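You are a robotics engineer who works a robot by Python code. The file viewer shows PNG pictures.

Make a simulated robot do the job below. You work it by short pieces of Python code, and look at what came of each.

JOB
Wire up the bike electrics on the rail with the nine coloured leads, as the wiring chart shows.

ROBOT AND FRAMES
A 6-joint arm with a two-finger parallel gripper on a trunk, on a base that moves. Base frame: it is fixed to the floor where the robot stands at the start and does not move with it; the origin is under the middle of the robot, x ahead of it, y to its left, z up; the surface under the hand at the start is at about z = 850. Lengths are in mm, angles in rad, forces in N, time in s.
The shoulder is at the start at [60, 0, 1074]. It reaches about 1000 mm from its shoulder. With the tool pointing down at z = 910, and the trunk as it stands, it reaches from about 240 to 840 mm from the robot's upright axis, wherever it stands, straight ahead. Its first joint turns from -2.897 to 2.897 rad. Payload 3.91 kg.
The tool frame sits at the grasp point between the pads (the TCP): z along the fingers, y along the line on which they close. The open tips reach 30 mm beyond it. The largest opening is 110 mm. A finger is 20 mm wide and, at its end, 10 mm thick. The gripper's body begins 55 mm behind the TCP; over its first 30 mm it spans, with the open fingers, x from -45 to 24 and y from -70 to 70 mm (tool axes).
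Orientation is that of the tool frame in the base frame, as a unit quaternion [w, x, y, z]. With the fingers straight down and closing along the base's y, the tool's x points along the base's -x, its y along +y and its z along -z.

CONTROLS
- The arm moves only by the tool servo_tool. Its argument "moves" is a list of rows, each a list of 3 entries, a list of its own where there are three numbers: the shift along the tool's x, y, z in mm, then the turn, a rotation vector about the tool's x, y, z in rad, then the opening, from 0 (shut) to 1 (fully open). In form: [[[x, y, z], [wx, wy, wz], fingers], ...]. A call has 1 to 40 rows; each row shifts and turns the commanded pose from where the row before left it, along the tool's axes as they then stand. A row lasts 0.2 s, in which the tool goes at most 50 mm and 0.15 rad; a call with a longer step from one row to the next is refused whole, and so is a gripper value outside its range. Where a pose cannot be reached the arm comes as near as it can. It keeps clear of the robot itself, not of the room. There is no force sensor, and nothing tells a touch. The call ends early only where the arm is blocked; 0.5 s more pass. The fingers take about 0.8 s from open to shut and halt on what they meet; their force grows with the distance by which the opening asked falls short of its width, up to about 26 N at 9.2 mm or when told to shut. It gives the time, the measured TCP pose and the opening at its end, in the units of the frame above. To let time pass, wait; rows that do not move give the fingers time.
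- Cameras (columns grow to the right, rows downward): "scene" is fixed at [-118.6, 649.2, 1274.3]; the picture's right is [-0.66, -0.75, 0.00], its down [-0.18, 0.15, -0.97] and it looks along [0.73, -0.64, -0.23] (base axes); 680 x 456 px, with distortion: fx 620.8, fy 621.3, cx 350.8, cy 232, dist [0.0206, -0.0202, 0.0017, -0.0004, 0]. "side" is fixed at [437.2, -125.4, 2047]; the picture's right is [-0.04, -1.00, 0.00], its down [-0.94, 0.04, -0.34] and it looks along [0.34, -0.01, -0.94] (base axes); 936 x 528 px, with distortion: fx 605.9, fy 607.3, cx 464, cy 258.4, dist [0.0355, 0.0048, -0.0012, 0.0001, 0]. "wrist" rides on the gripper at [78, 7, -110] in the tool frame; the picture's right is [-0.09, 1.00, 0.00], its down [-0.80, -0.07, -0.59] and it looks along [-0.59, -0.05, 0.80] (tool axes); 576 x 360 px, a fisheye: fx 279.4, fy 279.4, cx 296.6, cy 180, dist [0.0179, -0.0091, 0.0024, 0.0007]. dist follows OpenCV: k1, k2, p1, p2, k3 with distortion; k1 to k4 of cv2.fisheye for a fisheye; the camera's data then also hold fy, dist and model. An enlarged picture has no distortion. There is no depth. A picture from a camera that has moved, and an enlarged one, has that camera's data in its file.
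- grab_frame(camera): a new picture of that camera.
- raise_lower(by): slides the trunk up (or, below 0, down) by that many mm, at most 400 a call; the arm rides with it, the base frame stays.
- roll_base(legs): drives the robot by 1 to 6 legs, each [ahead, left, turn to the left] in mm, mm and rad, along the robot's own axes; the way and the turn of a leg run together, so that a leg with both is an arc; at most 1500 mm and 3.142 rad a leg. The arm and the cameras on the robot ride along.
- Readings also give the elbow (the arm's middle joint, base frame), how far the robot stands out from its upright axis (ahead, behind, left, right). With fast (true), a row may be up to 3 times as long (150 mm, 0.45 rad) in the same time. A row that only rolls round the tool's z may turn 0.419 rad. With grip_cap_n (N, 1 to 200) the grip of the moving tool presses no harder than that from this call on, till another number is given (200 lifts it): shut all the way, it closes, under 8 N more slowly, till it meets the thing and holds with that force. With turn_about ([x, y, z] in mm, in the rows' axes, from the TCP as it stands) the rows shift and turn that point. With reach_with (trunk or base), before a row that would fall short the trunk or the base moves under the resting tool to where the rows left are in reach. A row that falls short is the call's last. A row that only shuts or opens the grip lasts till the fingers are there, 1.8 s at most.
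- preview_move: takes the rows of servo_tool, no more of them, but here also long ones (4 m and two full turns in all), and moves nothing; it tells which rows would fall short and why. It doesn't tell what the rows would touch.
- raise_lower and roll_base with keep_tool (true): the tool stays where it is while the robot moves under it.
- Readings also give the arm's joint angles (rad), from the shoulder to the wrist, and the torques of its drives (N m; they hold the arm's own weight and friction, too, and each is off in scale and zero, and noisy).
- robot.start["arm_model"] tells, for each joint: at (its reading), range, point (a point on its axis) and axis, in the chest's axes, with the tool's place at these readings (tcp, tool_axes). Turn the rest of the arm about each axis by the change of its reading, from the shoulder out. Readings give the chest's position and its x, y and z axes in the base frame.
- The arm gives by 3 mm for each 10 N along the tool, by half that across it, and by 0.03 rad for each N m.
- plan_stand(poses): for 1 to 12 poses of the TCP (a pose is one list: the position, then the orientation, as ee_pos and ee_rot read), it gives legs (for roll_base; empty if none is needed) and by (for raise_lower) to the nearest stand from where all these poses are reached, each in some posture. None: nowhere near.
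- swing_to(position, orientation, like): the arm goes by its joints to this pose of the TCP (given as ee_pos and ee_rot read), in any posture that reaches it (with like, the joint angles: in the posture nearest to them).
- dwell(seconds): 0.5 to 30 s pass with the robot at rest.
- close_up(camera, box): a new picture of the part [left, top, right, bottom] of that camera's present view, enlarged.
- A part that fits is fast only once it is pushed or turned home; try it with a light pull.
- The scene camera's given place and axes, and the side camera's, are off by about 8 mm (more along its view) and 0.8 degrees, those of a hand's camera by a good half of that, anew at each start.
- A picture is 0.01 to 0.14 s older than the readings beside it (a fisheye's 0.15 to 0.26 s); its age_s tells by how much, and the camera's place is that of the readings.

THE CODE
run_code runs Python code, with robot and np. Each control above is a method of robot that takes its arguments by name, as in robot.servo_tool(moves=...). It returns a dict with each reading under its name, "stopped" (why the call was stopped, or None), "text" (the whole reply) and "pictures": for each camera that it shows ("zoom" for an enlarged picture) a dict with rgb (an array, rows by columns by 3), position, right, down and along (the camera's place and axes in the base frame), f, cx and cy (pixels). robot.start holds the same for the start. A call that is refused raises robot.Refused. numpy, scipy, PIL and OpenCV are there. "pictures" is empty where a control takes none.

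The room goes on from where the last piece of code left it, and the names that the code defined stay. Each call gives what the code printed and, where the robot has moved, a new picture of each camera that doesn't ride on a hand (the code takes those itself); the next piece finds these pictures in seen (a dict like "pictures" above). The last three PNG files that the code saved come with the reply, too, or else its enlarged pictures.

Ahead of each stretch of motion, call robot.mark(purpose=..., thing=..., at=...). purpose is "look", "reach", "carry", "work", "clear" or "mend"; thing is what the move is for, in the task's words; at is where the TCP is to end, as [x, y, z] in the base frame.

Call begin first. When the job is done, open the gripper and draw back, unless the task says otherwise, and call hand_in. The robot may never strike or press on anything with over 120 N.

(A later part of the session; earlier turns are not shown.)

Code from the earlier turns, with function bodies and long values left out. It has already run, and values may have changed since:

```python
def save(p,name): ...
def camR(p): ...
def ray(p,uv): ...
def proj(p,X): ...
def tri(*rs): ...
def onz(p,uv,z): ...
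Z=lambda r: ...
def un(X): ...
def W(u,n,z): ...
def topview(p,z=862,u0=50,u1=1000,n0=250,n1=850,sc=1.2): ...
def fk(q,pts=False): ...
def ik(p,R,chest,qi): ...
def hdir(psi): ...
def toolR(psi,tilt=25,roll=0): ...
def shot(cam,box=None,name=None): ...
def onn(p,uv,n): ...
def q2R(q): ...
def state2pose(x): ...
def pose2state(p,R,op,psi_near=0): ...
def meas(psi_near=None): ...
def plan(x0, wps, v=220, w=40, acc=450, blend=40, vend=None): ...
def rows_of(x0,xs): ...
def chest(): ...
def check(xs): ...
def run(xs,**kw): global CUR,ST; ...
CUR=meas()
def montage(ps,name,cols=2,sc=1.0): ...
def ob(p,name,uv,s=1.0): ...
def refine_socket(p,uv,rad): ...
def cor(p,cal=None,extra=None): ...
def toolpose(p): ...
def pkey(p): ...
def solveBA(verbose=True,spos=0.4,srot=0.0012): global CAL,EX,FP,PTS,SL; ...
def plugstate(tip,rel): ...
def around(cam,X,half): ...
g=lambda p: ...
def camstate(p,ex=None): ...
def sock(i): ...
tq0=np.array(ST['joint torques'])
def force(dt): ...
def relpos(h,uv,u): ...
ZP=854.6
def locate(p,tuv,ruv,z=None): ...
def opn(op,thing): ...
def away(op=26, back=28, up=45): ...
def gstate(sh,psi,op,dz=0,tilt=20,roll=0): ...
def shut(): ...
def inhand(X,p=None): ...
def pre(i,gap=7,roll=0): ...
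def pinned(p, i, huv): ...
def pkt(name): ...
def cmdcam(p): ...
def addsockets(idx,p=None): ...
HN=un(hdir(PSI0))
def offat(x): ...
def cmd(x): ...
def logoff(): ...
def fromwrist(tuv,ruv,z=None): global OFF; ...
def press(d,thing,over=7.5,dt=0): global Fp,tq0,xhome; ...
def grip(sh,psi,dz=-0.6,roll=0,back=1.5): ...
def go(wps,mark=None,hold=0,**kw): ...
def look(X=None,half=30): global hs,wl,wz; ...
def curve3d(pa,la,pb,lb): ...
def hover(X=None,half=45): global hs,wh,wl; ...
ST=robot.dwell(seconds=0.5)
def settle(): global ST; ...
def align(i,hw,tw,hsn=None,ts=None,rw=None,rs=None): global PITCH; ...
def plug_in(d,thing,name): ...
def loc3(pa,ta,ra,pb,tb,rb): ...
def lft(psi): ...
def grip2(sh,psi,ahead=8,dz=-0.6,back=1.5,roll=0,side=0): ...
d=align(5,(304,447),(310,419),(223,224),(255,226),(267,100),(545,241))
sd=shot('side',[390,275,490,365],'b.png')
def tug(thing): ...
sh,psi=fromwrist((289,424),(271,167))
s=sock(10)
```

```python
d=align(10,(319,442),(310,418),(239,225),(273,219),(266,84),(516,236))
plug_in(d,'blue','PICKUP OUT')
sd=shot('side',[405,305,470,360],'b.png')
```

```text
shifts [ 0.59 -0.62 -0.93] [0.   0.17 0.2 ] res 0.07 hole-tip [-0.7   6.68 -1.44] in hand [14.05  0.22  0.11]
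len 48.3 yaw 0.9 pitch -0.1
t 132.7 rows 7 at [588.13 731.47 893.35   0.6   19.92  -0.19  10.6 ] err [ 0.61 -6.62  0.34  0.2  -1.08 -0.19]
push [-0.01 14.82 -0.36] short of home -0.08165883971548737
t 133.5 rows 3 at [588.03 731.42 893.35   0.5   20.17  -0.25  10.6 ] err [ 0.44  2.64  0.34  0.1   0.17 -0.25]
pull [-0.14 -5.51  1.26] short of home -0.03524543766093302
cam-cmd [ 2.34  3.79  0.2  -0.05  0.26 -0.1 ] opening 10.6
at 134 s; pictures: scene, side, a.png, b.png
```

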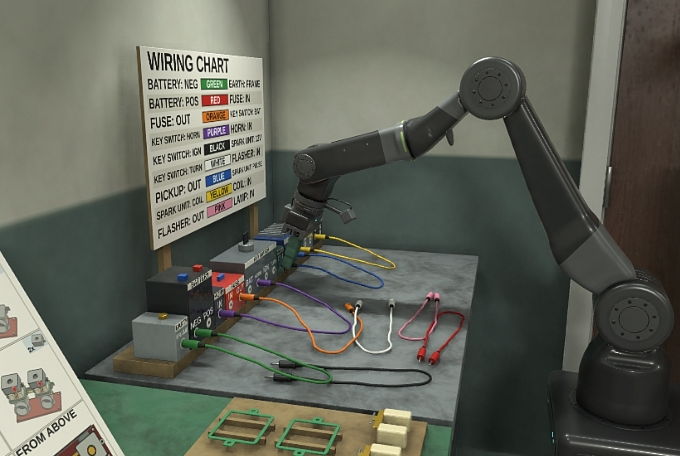

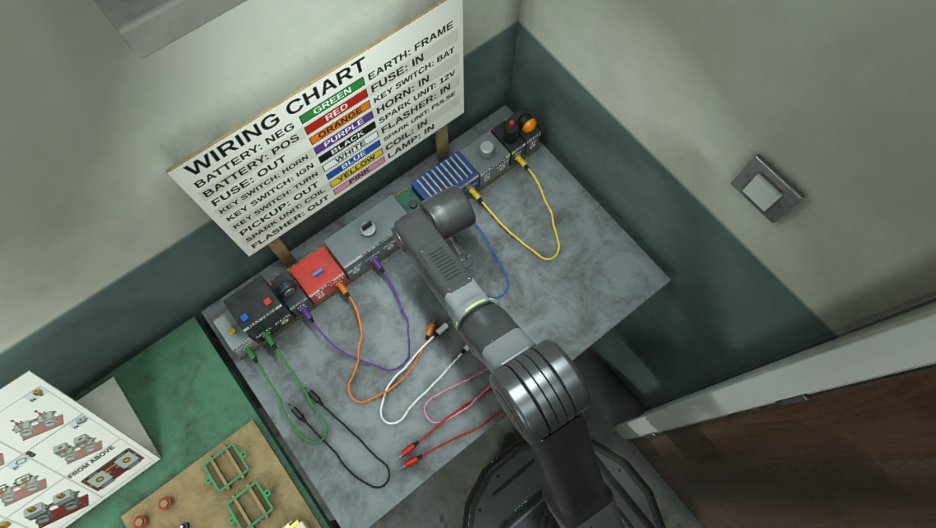

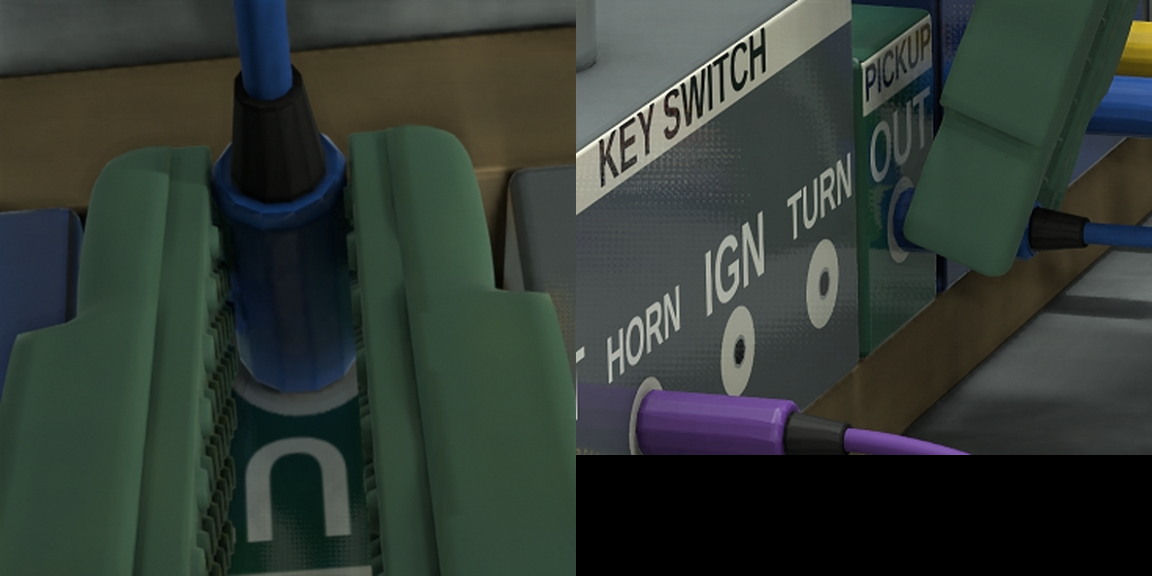

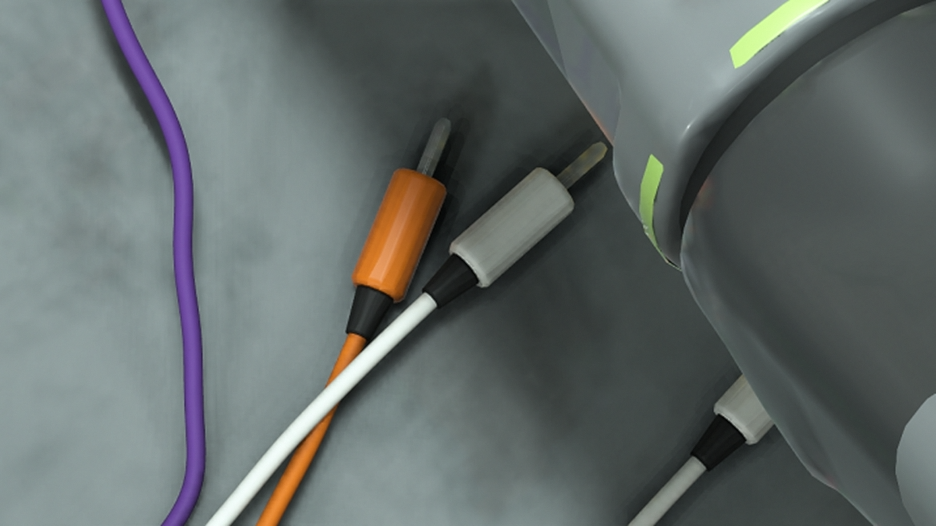

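```python
sh,psi=locate(sd,(606,145),(429,300)); sdO=sd; h=un(hdir(psi))
opn(24,'blue plug in PICKUP OUT')
hv=sh+h*14-lft(psi)*3
go([away(24,back=22,up=48),gstate(hv,psi,24,dz=72)+[10,25,0,12,0,0,0],gstate(hv,psi,24,dz=14)],mark=('reach','white lead, first plug',gstate(sh,psi,24)),v=220,w=42,blend=[35,50])
settle(); hover(sh)
```

```text
plug [504.09 540.85 854.6 ] psi -85.5 L 49.6
t 134.5 rows 1 at [589.1  729.22 893.38   0.32  19.73  -0.06  23.6 ] err [ 1.51  0.44  0.37 -0.08 -0.27 -0.06]
t 137.8 rows 14 at [516.87 538.34 868.91 -85.13  20.06  -0.03  23.6 ] err [-0.15 -1.54 -0.1   0.34  0.06 -0.03]
cam-cmd [ 0.94 -1.53 -0.21  0.28  0.03  0.05] opening 23.6
at 138 s; pictures: scene, side, a.png
```

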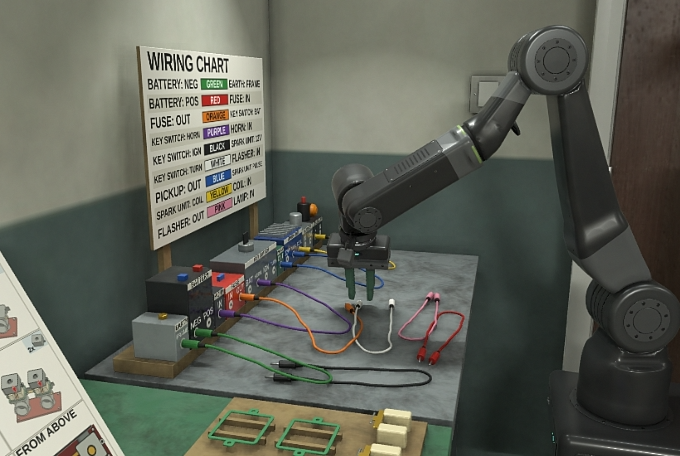

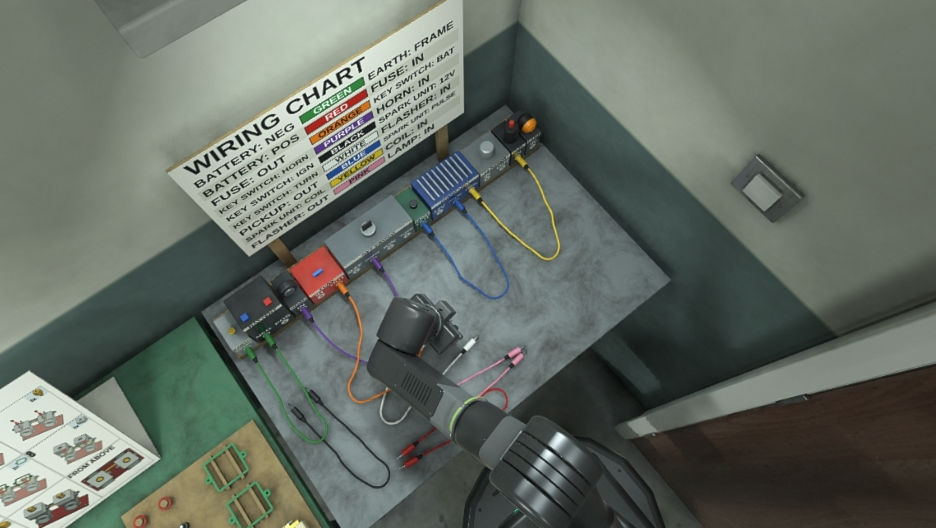

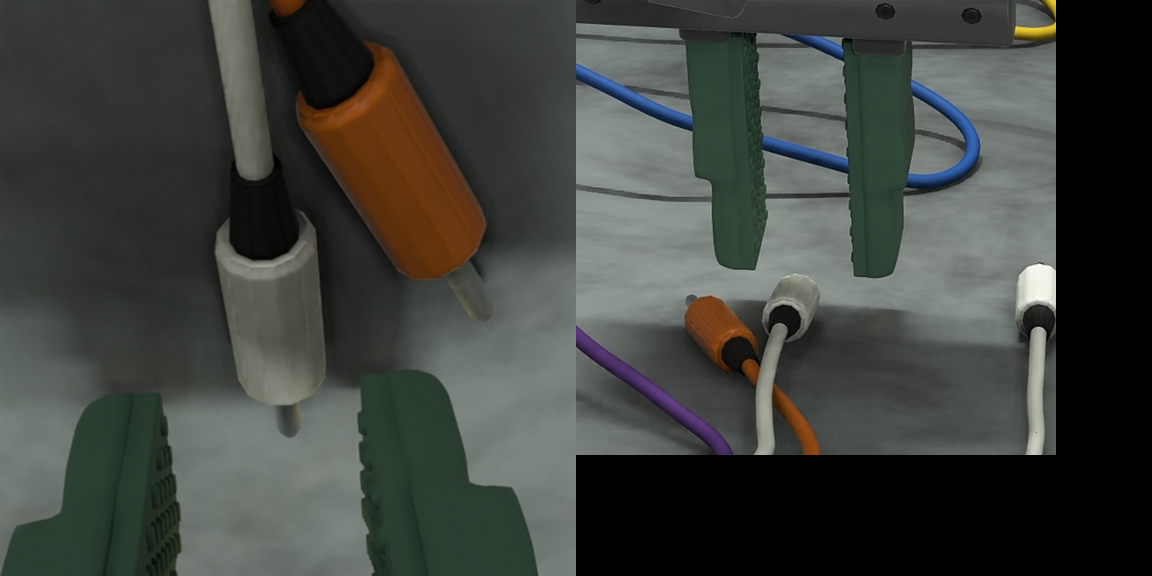

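```python
sh,psi=fromwrist((289,426),(255,171),z=855.3); sh[2]=ZP
grip2(sh-lft(psi)*2.8,psi,ahead=12,back=1.2)
wg=shot('wrist',[256,110,346,200])
s=sock(9)
go([cmd([508,560,915,-70,20,0,0]),cmd([515,640,935,-25,20,0,0]),cmd([s[0]-3,s[1]-48,s[2]+14,-4,20,0,0]),pre(9)],mark=('carry','white lead to KEY SWITCH TURN'),v=140,w=40,blend=[35,40,22])
settle(); look(); logoff(); k=shot('scene',[280,270,460,390],'b.png')
```

```text
plug [504.07 540.38 855.3 ] psi -83.8 L 42.8 shift [-14.1    1.61 -13.37]
t 140.0 rows 5 at [503.26 536.9  855.23 -83.99  20.11   0.02  10.9 ] err [ 1.14 -1.83  0.88 -0.22  0.11  0.02]
grip 10.9
t 143.0 rows 13 at [546.15 712.2  894.51   0.33  20.08   0.05  10.8 ] err [-0.11  0.63  0.27 -0.07  0.08  0.05]
cam-cmd [ 0.71  0.58  1.07 -0.17  0.29  0.17] opening 10.8
at 144 s; pictures: scene, side, a.png, b.png
```

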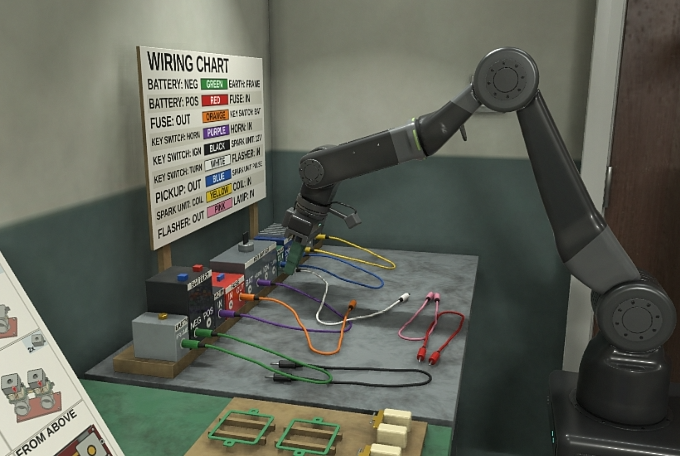

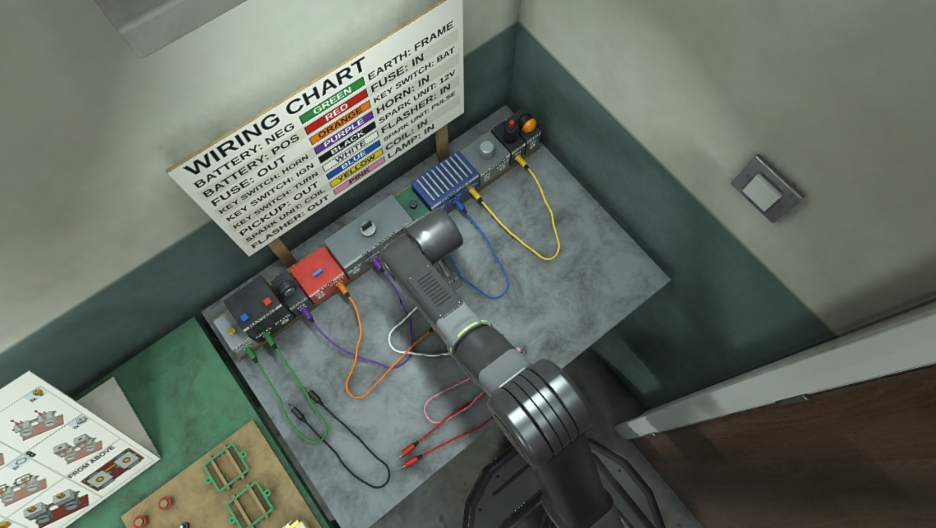

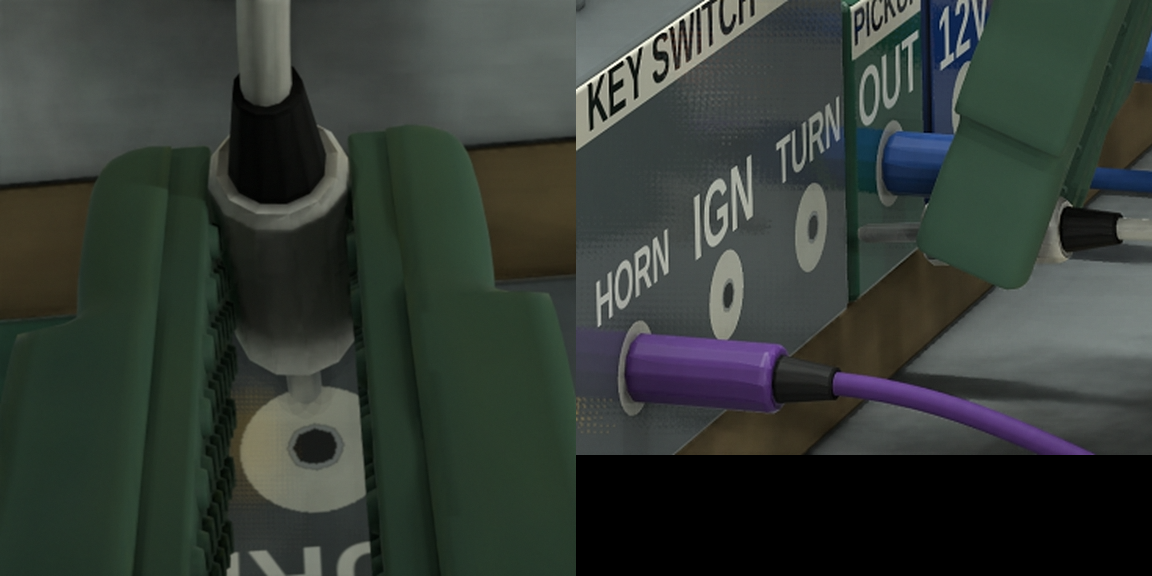

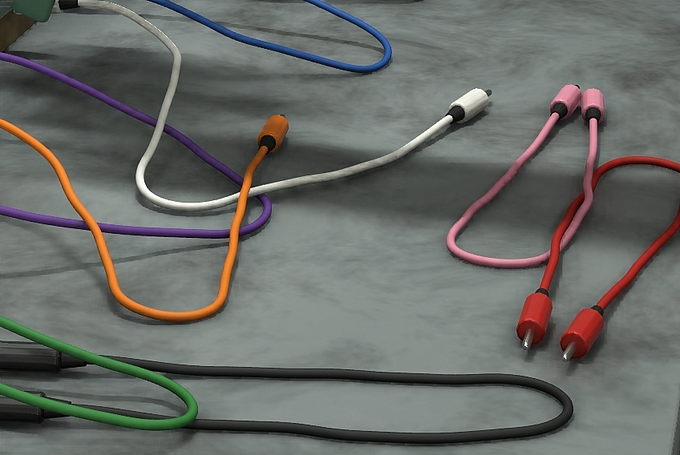

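```python
d=align(9,(315,446),(304,393),(236,227),(290,235),(265,87),(542,228))
plug_in(d,'white','KEY SWITCH TURN')
kb=shot('scene',[335,285,425,330],'b.png'); wq=shot('wrist',[200,0,400,110])
```

```text
shifts [ 1.02 -0.73 -1.08] [0.05 0.03 0.19] res 0.38 hole-tip [-0.55  9.95  0.55] in hand [11.32 -0.15 -1.73]
len 48.4 yaw -0.1 pitch -5.6
t 145.5 rows 9 at [545.83 734.55 894.29   0.31  25.03  -0.07  10.8 ] err [ 0.26 -6.47  0.57 -0.09 -1.09 -0.07]
push [ 2.11 19.   -1.16] short of home -0.2277877350951485
t 146.3 rows 3 at [545.74 734.52 894.31   0.45  25.3   -0.19  10.8 ] err [ 0.1   2.8   0.59  0.05  0.18 -0.19]
pull [ 2.07 -2.82  0.35] short of home -0.2020252758712786
cam-cmd [ 1.91  1.99  0.45  0.04  0.25 -0.06] opening 10.8
at 146 s; pictures: scene, side, a.png, b.png
```

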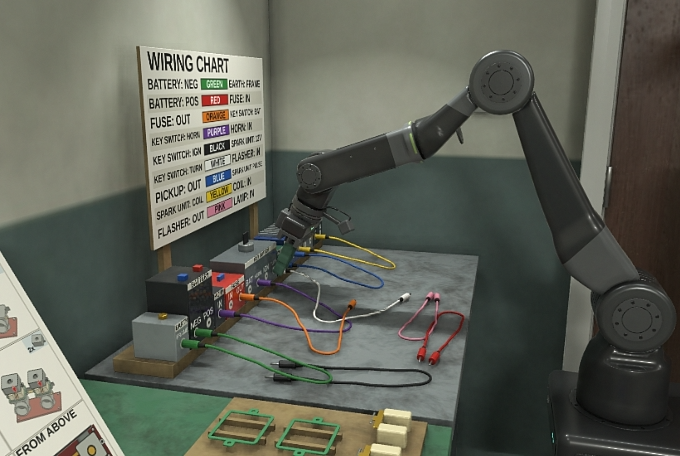

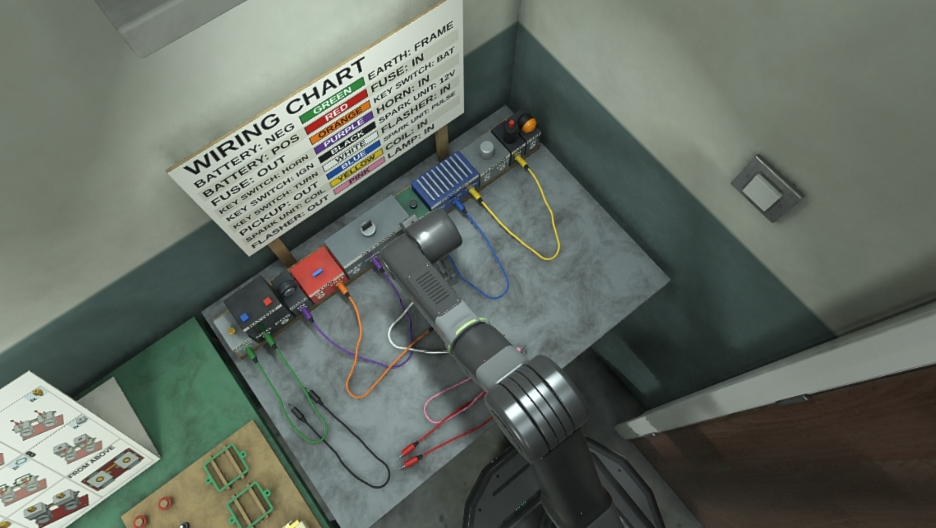

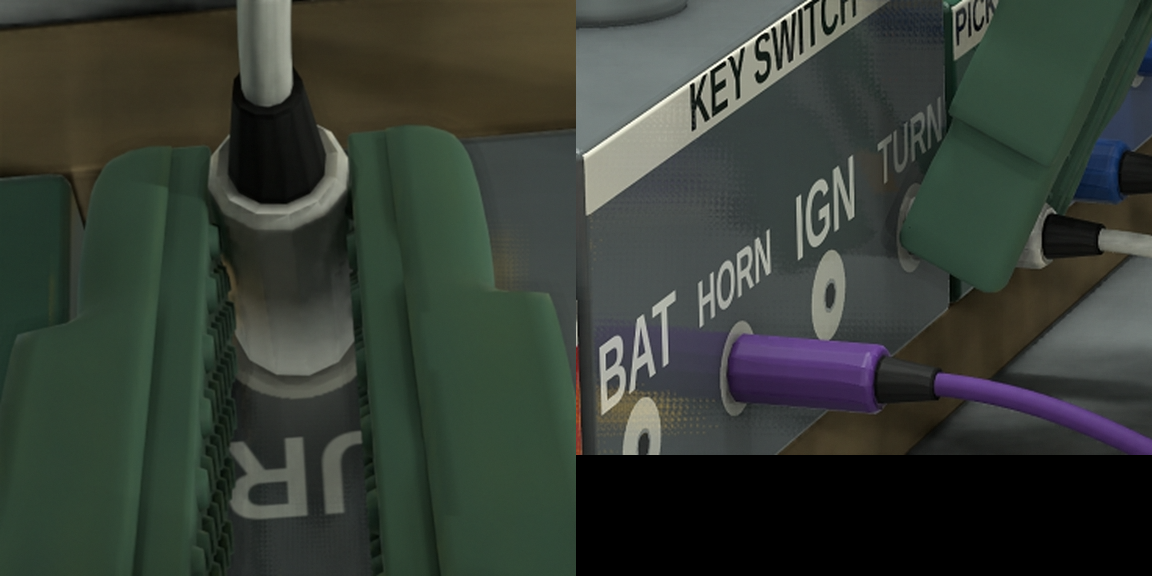

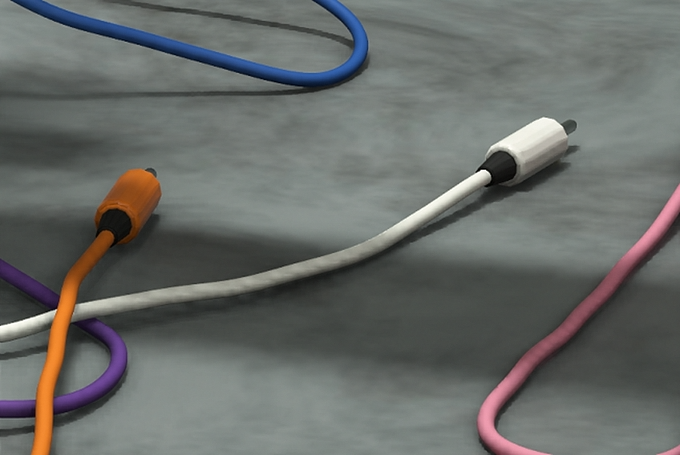

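```python
a=un(onz(cor(kb),(152,172),853.5)); b=un(onz(cor(kb),(105,238),857)); dd=a-b; psi=np.degrees(np.arctan2(-dd[0],dd[1])); print(a,b,np.linalg.norm(dd),psi)
sh=(a+b)/2+un(hdir(psi))*12; sh[2]=ZP
opn(25,'white plug in KEY SWITCH TURN')
go([away(25,back=22,up=48),gstate(sh,psi,28,dz=76)+[10,20,0,12,0,0,0],gstate(sh,psi,28,dz=18)],mark=('reach','orange lead, second plug',gstate(sh,psi,24)),v=220,w=42,blend=[35,50])
settle(); hover(sh)
```

```text
[520.61 553.86 853.5 ] [461.6  551.52 857.  ] 59.166093891183 -87.72763449412518
t 147.1 rows 1 at [547.8  732.6  893.82   0.4   24.88   0.02  25.1 ] err [ 2.16  0.88  0.1   0.   -0.24  0.02]
t 150.3 rows 14 at [502.39 552.34 873.78 -87.57  20.    -0.04  27.6 ] err [ 0.5  -1.79  0.83  0.16 -0.   -0.04]
cam-cmd [ 0.48 -0.95 -0.47  0.07  0.02  0.09] opening 27.6
at 151 s; pictures: scene, side, a.png
```

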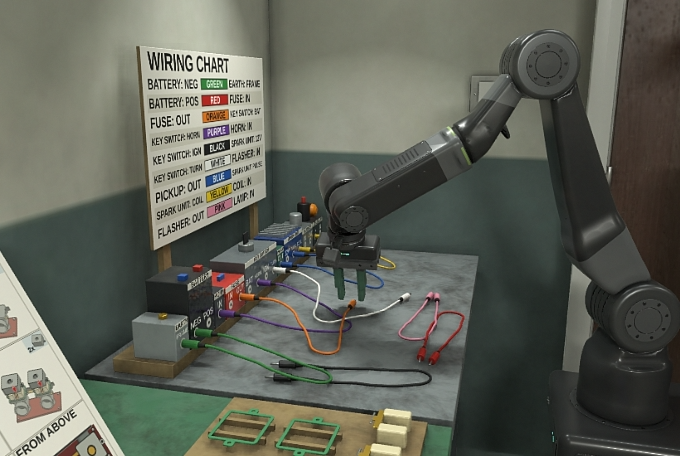

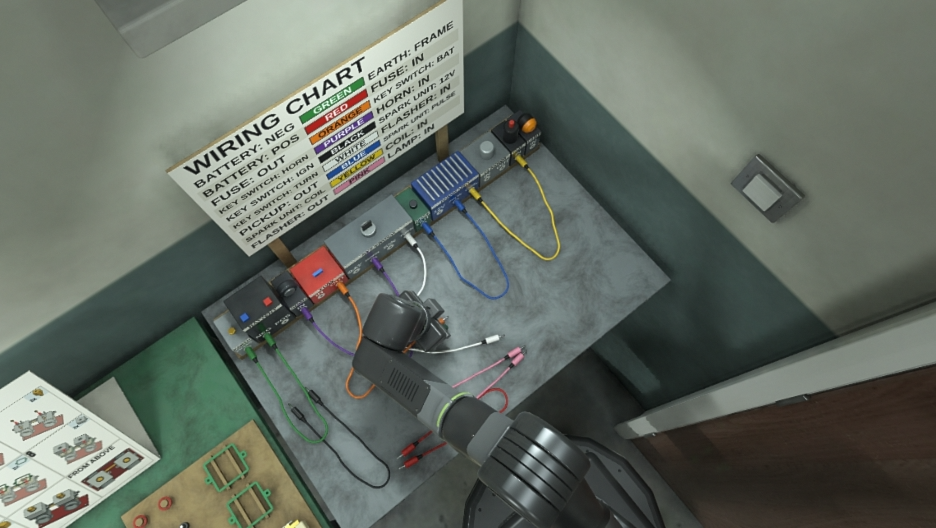

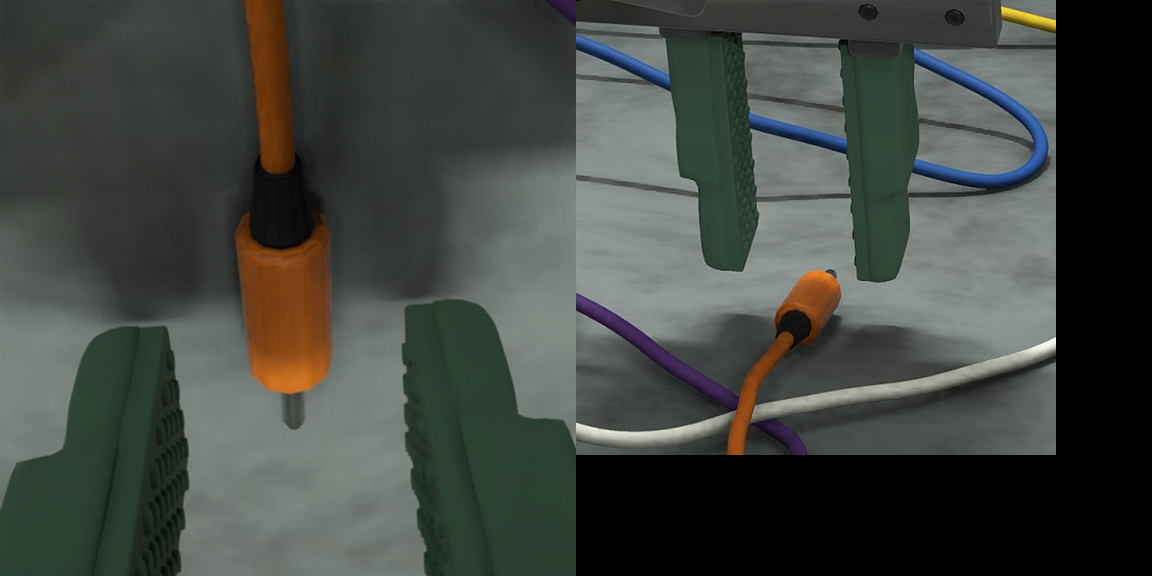

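```python
sh,psi=fromwrist((294,419),(278,165))
assert np.linalg.norm((sh-CUR[:3])[:2])<8
grip(sh,psi)
s=sock(6)
go([cmd([495,565,925,-70,20,0,0]),cmd([440,640,945,-22,20,0,0]),cmd([s[0]+1,s[1]-44,s[2]+22,-3,20,0,0]),pre(6)],mark=('carry','orange lead to KEY SWITCH BAT'),v=140,w=40,blend=[35,40,20])
settle(); look(); logoff()
```

```text
plug [504.68 552.6  854.6 ] psi -89.6 L 48.3 shift [  1.82  -0.57 -17.96]
t 152.5 rows 5 at [502.8  554.58 856.04 -89.79  20.14   0.14  10.5 ] err [ 0.48  1.02  1.63 -0.15  0.14  0.14]
grip 10.5
t 155.7 rows 14 at [420.24 710.72 893.13   0.45  19.85   0.    10.5 ] err [ 0.11 -0.12 -0.82  0.05 -0.15  0.  ]
cam-cmd [ 0.97  1.21 -0.4   0.14 -0.11 -0.01] opening 10.5
at 156 s; pictures: scene, side, a.png
```

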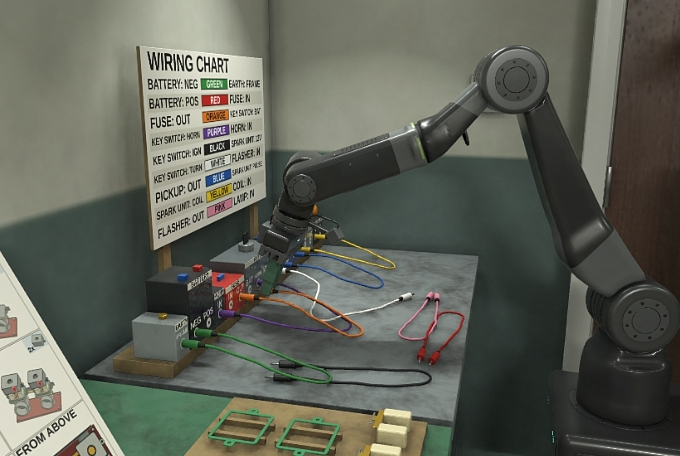

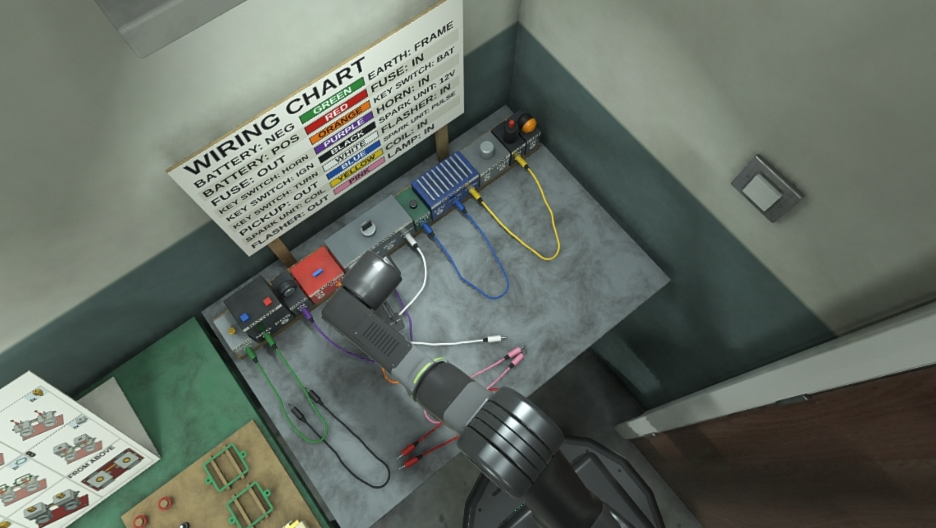

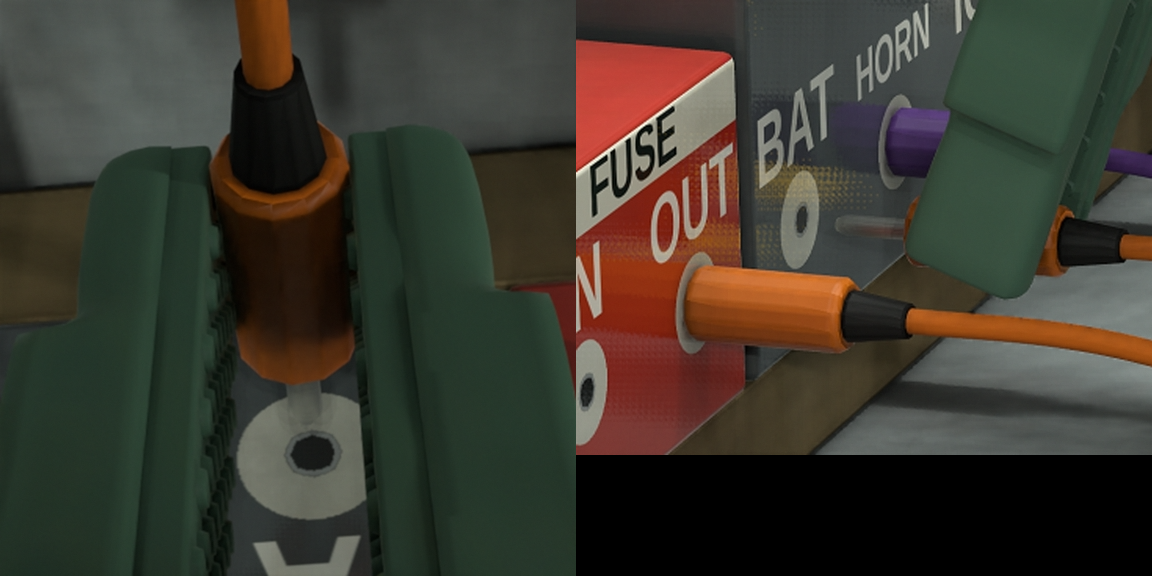

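```python
d=align(6,(313,453),(305,410),(225,219),(267,223),(266,72),(547,246))
plug_in(d,'orange','KEY SWITCH BAT')
sd=shot('side',[465,320,535,372],'b.png')
```

```text
shifts [ 0.41 -0.5  -0.74] [-0.    0.09  0.1 ] res 0.18 hole-tip [-0.42  7.31  0.35] in hand [12.95 -0.22 -0.05]
len 48.5 yaw 0.1 pitch -0.5
t 157.7 rows 7 at [420.82 731.4  893.53   0.45  19.85   0.    10.5 ] err [ 1.25 -6.25 -0.77  0.05 -1.15  0.  ]
push [-0.78 15.8   0.6 ] short of home -0.45229754168701675
t 158.5 rows 3 at [420.76 731.36 893.48   0.37  20.25  -0.13  10.5 ] err [ 1.12  3.01 -0.81 -0.03  0.25 -0.13]
pull [-1.26 -8.22  3.43] short of home -0.4122966515768667
cam-cmd [ 0.69  3.24 -0.94 -0.06  0.37 -0.18] opening 10.5
at 159 s; pictures: scene, side, a.png, b.png
```

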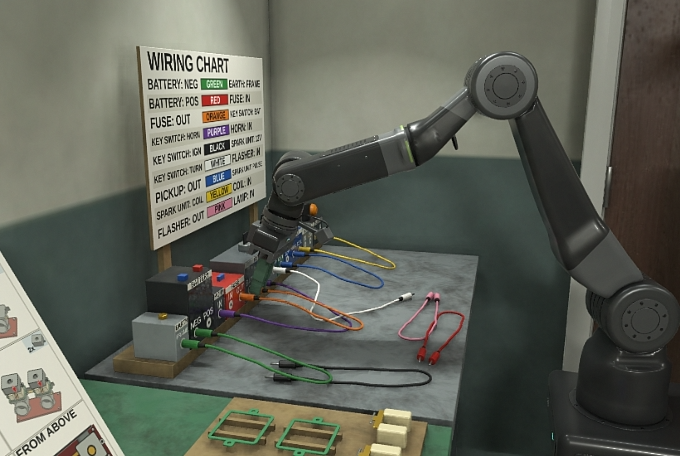

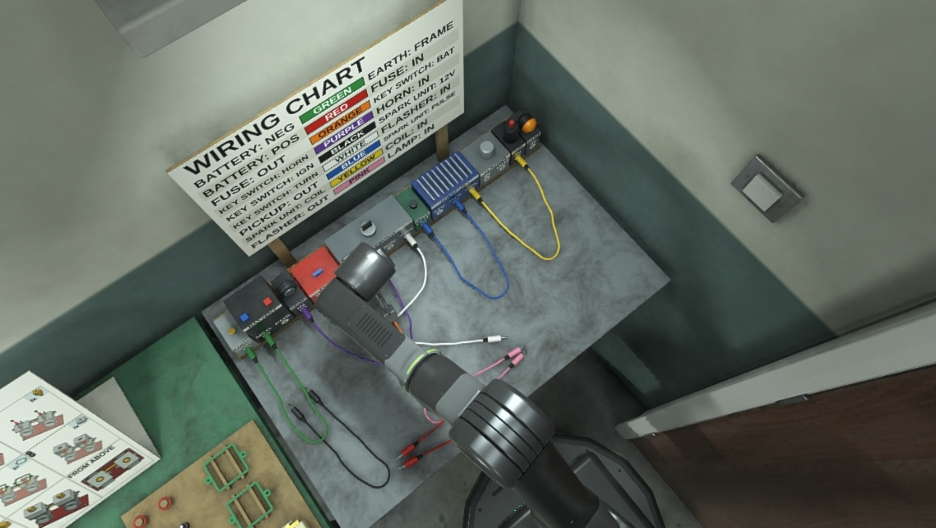

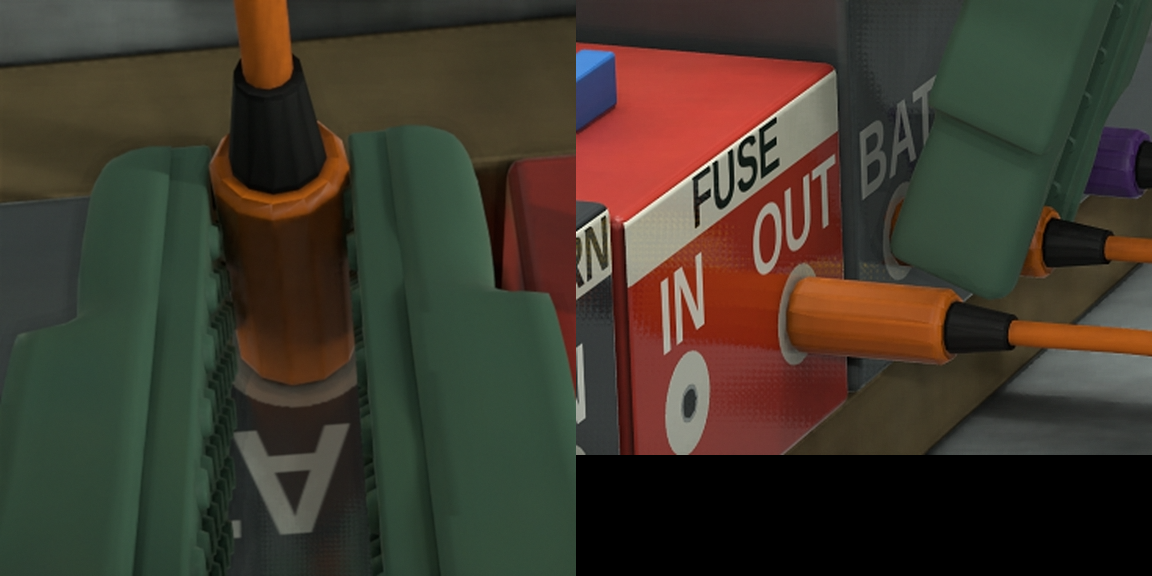

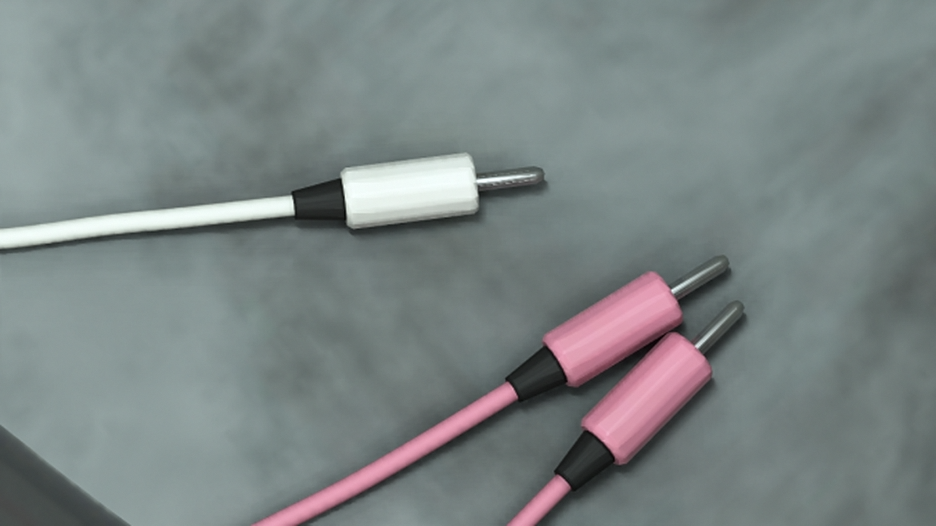

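```python
sh,psi=locate(sd,(544,175),(293,206))
opn(24,'orange plug in KEY SWITCH BAT')
go([away(24,back=20,up=50),gstate(sh,psi,25,dz=80)+[-15,35,0,18,0,0,0],gstate(sh,psi,25,dz=12)],mark=('reach','white lead, second plug',gstate(sh,psi,24)),v=240,w=42,blend=[35,55])
settle(); hover(sh); print(ST['joint angles'])
```

```text
plug [572.76 453.01 854.6 ] psi -120.5 L 50.0
t 159.3 rows 1 at [420.94 727.86 894.24   0.47  19.89  -0.1   23.8 ] err [ 1.3  -0.49 -0.05  0.07 -0.11 -0.1 ]
t 163.4 rows 18 at [ 572.71  453.25  867.08 -120.2    19.98    0.01   23.8 ] err [ 1.02 -1.37 -0.09  0.28 -0.02  0.01]
cam-cmd [ 0.27 -2.39 -0.5   0.17 -0.07  0.19] opening 23.8
[-0.091, 0.464, 0.0, 1.695, -0.3, 1.21, 2.334]
at 164 s; pictures: scene, side, a.png
```

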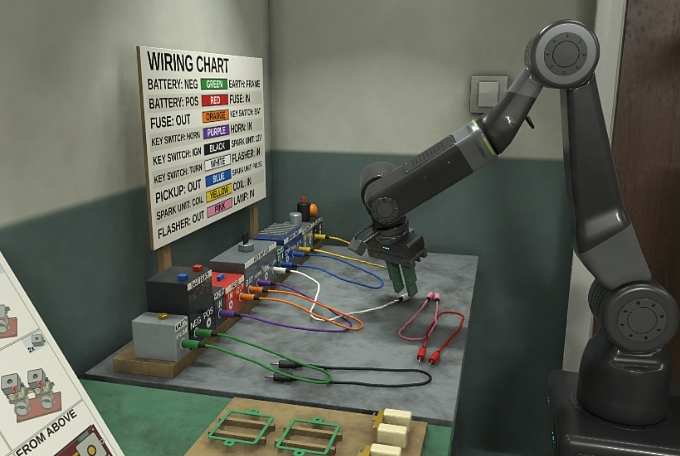

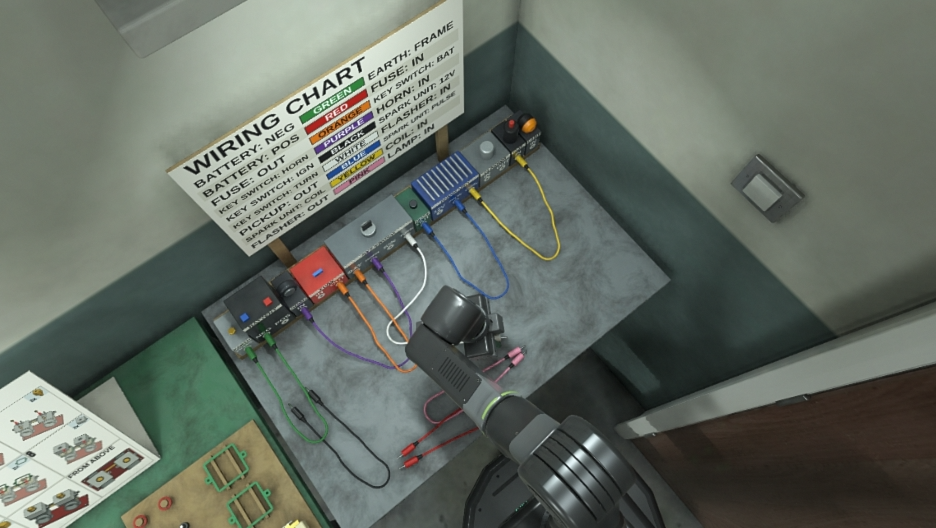

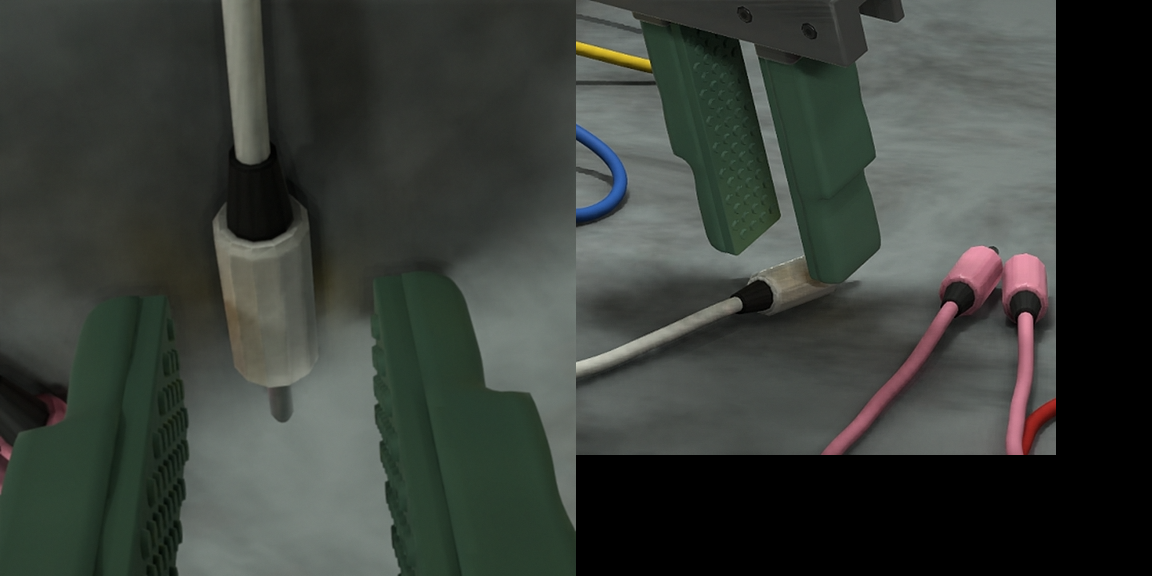

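```python
sh,psi=fromwrist((282,412),(252,154))
assert np.linalg.norm((sh-CUR[:3])[:2])<8
grip(sh,psi)
s=sock(14)
go([cmd([590,465,920,-108,20,0,0]),cmd([700,570,960,-55,20,0,0]),cmd([s[0]-2,s[1]-52,s[2]+28,-8,20,0,0]),pre(14)],mark=('carry','white lead to FLASHER IN'),v=160,w=42,blend=[40,60,24])
settle(); look(); logoff(); k2=shot('side',[385,330,535,480],'b.png')
```

```text
plug [571.65 452.46 854.6 ] psi -120.5 L 48.4 shift [ -0.85  -0.29 -12.02]
t 165.4 rows 4 at [ 570.43  455.04  855.57 -120.47   19.96    0.12   10.6 ] err [ 0.65 -0.28  1.04 -0.01 -0.04  0.12]
grip 10.6
t 169.3 rows 17 at [757.45 710.94 893.29   0.34  19.77  -0.16  10.6 ] err [ 0.86 -1.69 -1.17 -0.06 -0.23 -0.16]
cam-cmd [ 2.14  0.9  -0.51 -0.07 -0.19 -0.14] opening 10.6
at 170 s; pictures: scene, side, a.png, b.png
```

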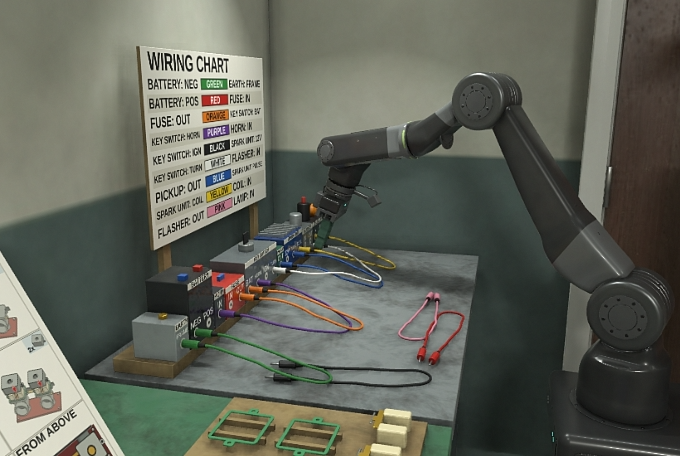

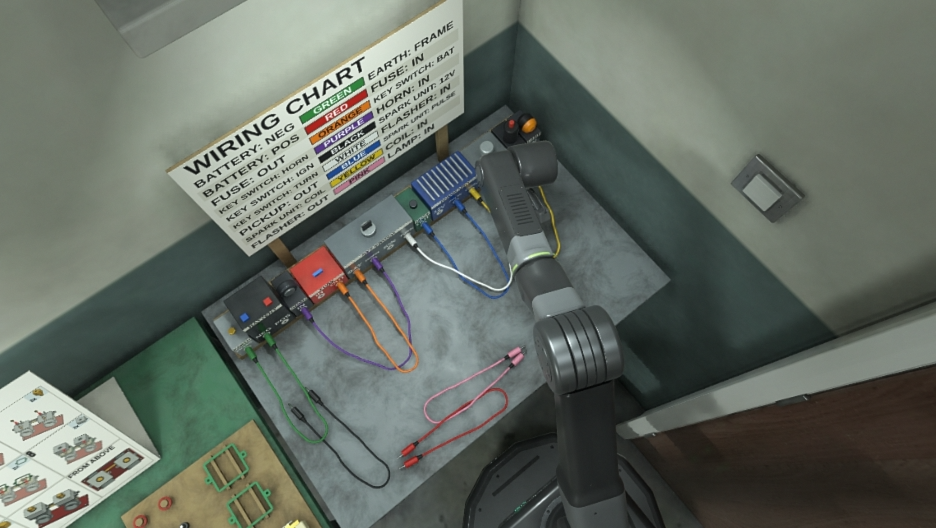

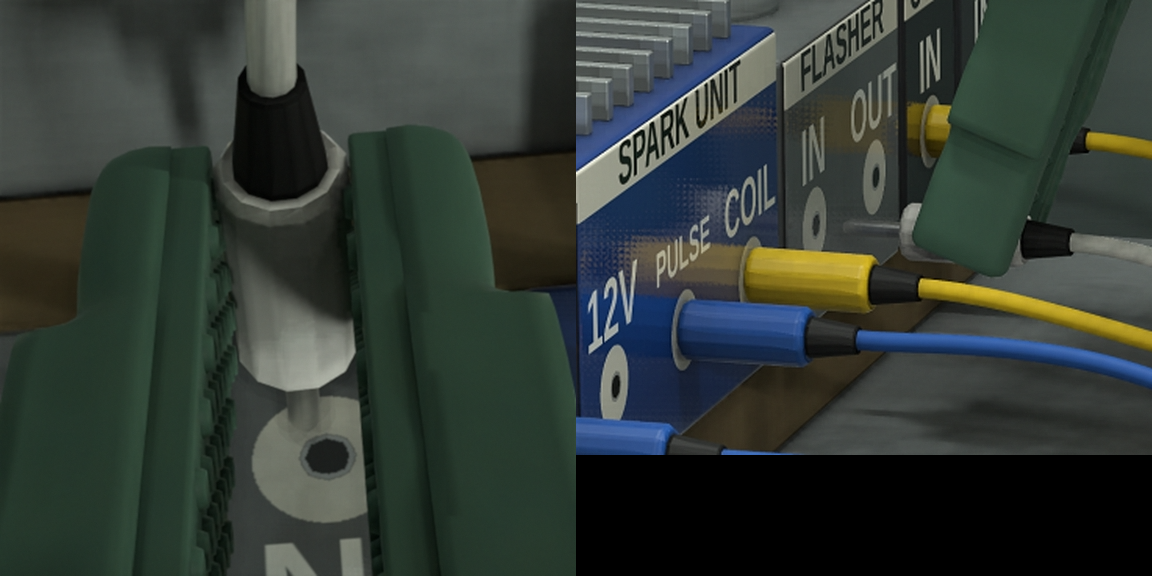

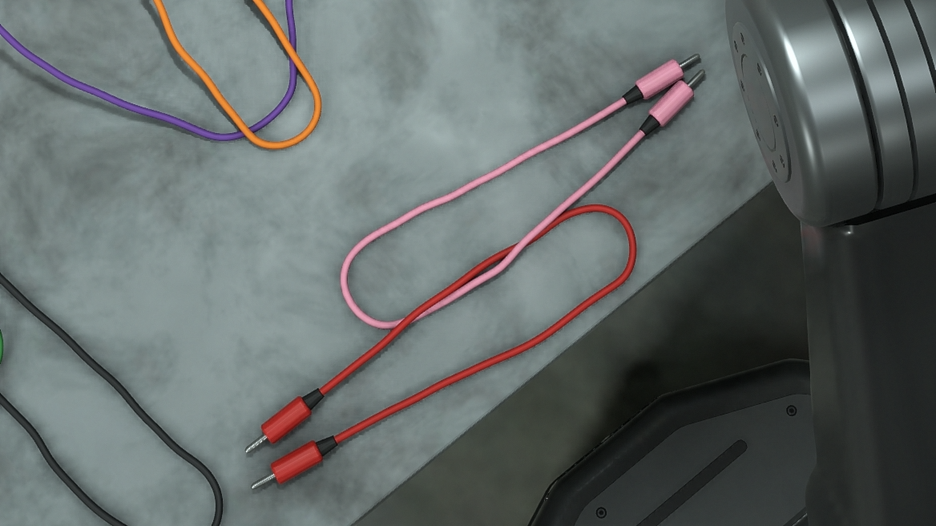

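```python
d=align(14,(327,456),(303,417),(239,221),(274,226),(271,80),(496,242))
plug_in(d,'white','FLASHER IN')
sd=shot('side',[392,432,442,476],'b.png')
```

```text
shifts [ 1.13 -0.61 -0.9 ] [-0.12 -0.08 -0.52] res 0.28 hole-tip [-2.12  6.84  0.9 ] in hand [14.4  -0.51 -0.75]
len 48.5 yaw -0.8 pitch -0.0
t 171.4 rows 7 at [756.03 732.16 894.41   0.36  19.8   -0.27  10.6 ] err [ 1.69 -6.81 -0.96 -0.04 -1.2  -0.27]
push [ 0.84 17.28  0.83] short of home 0.10965602823625886
t 172.3 rows 3 at [756.11 732.21 894.44   0.17  20.14   0.17  10.6 ] err [ 1.7   2.54 -0.93 -0.23  0.14  0.17]
pull [-2.08 -2.64  2.53] short of home 0.062075100788661075
cam-cmd [ 2.52  2.91 -1.88 -0.21 -0.06  0.17] opening 10.6
at 172 s; pictures: scene, side, a.png, b.png
```

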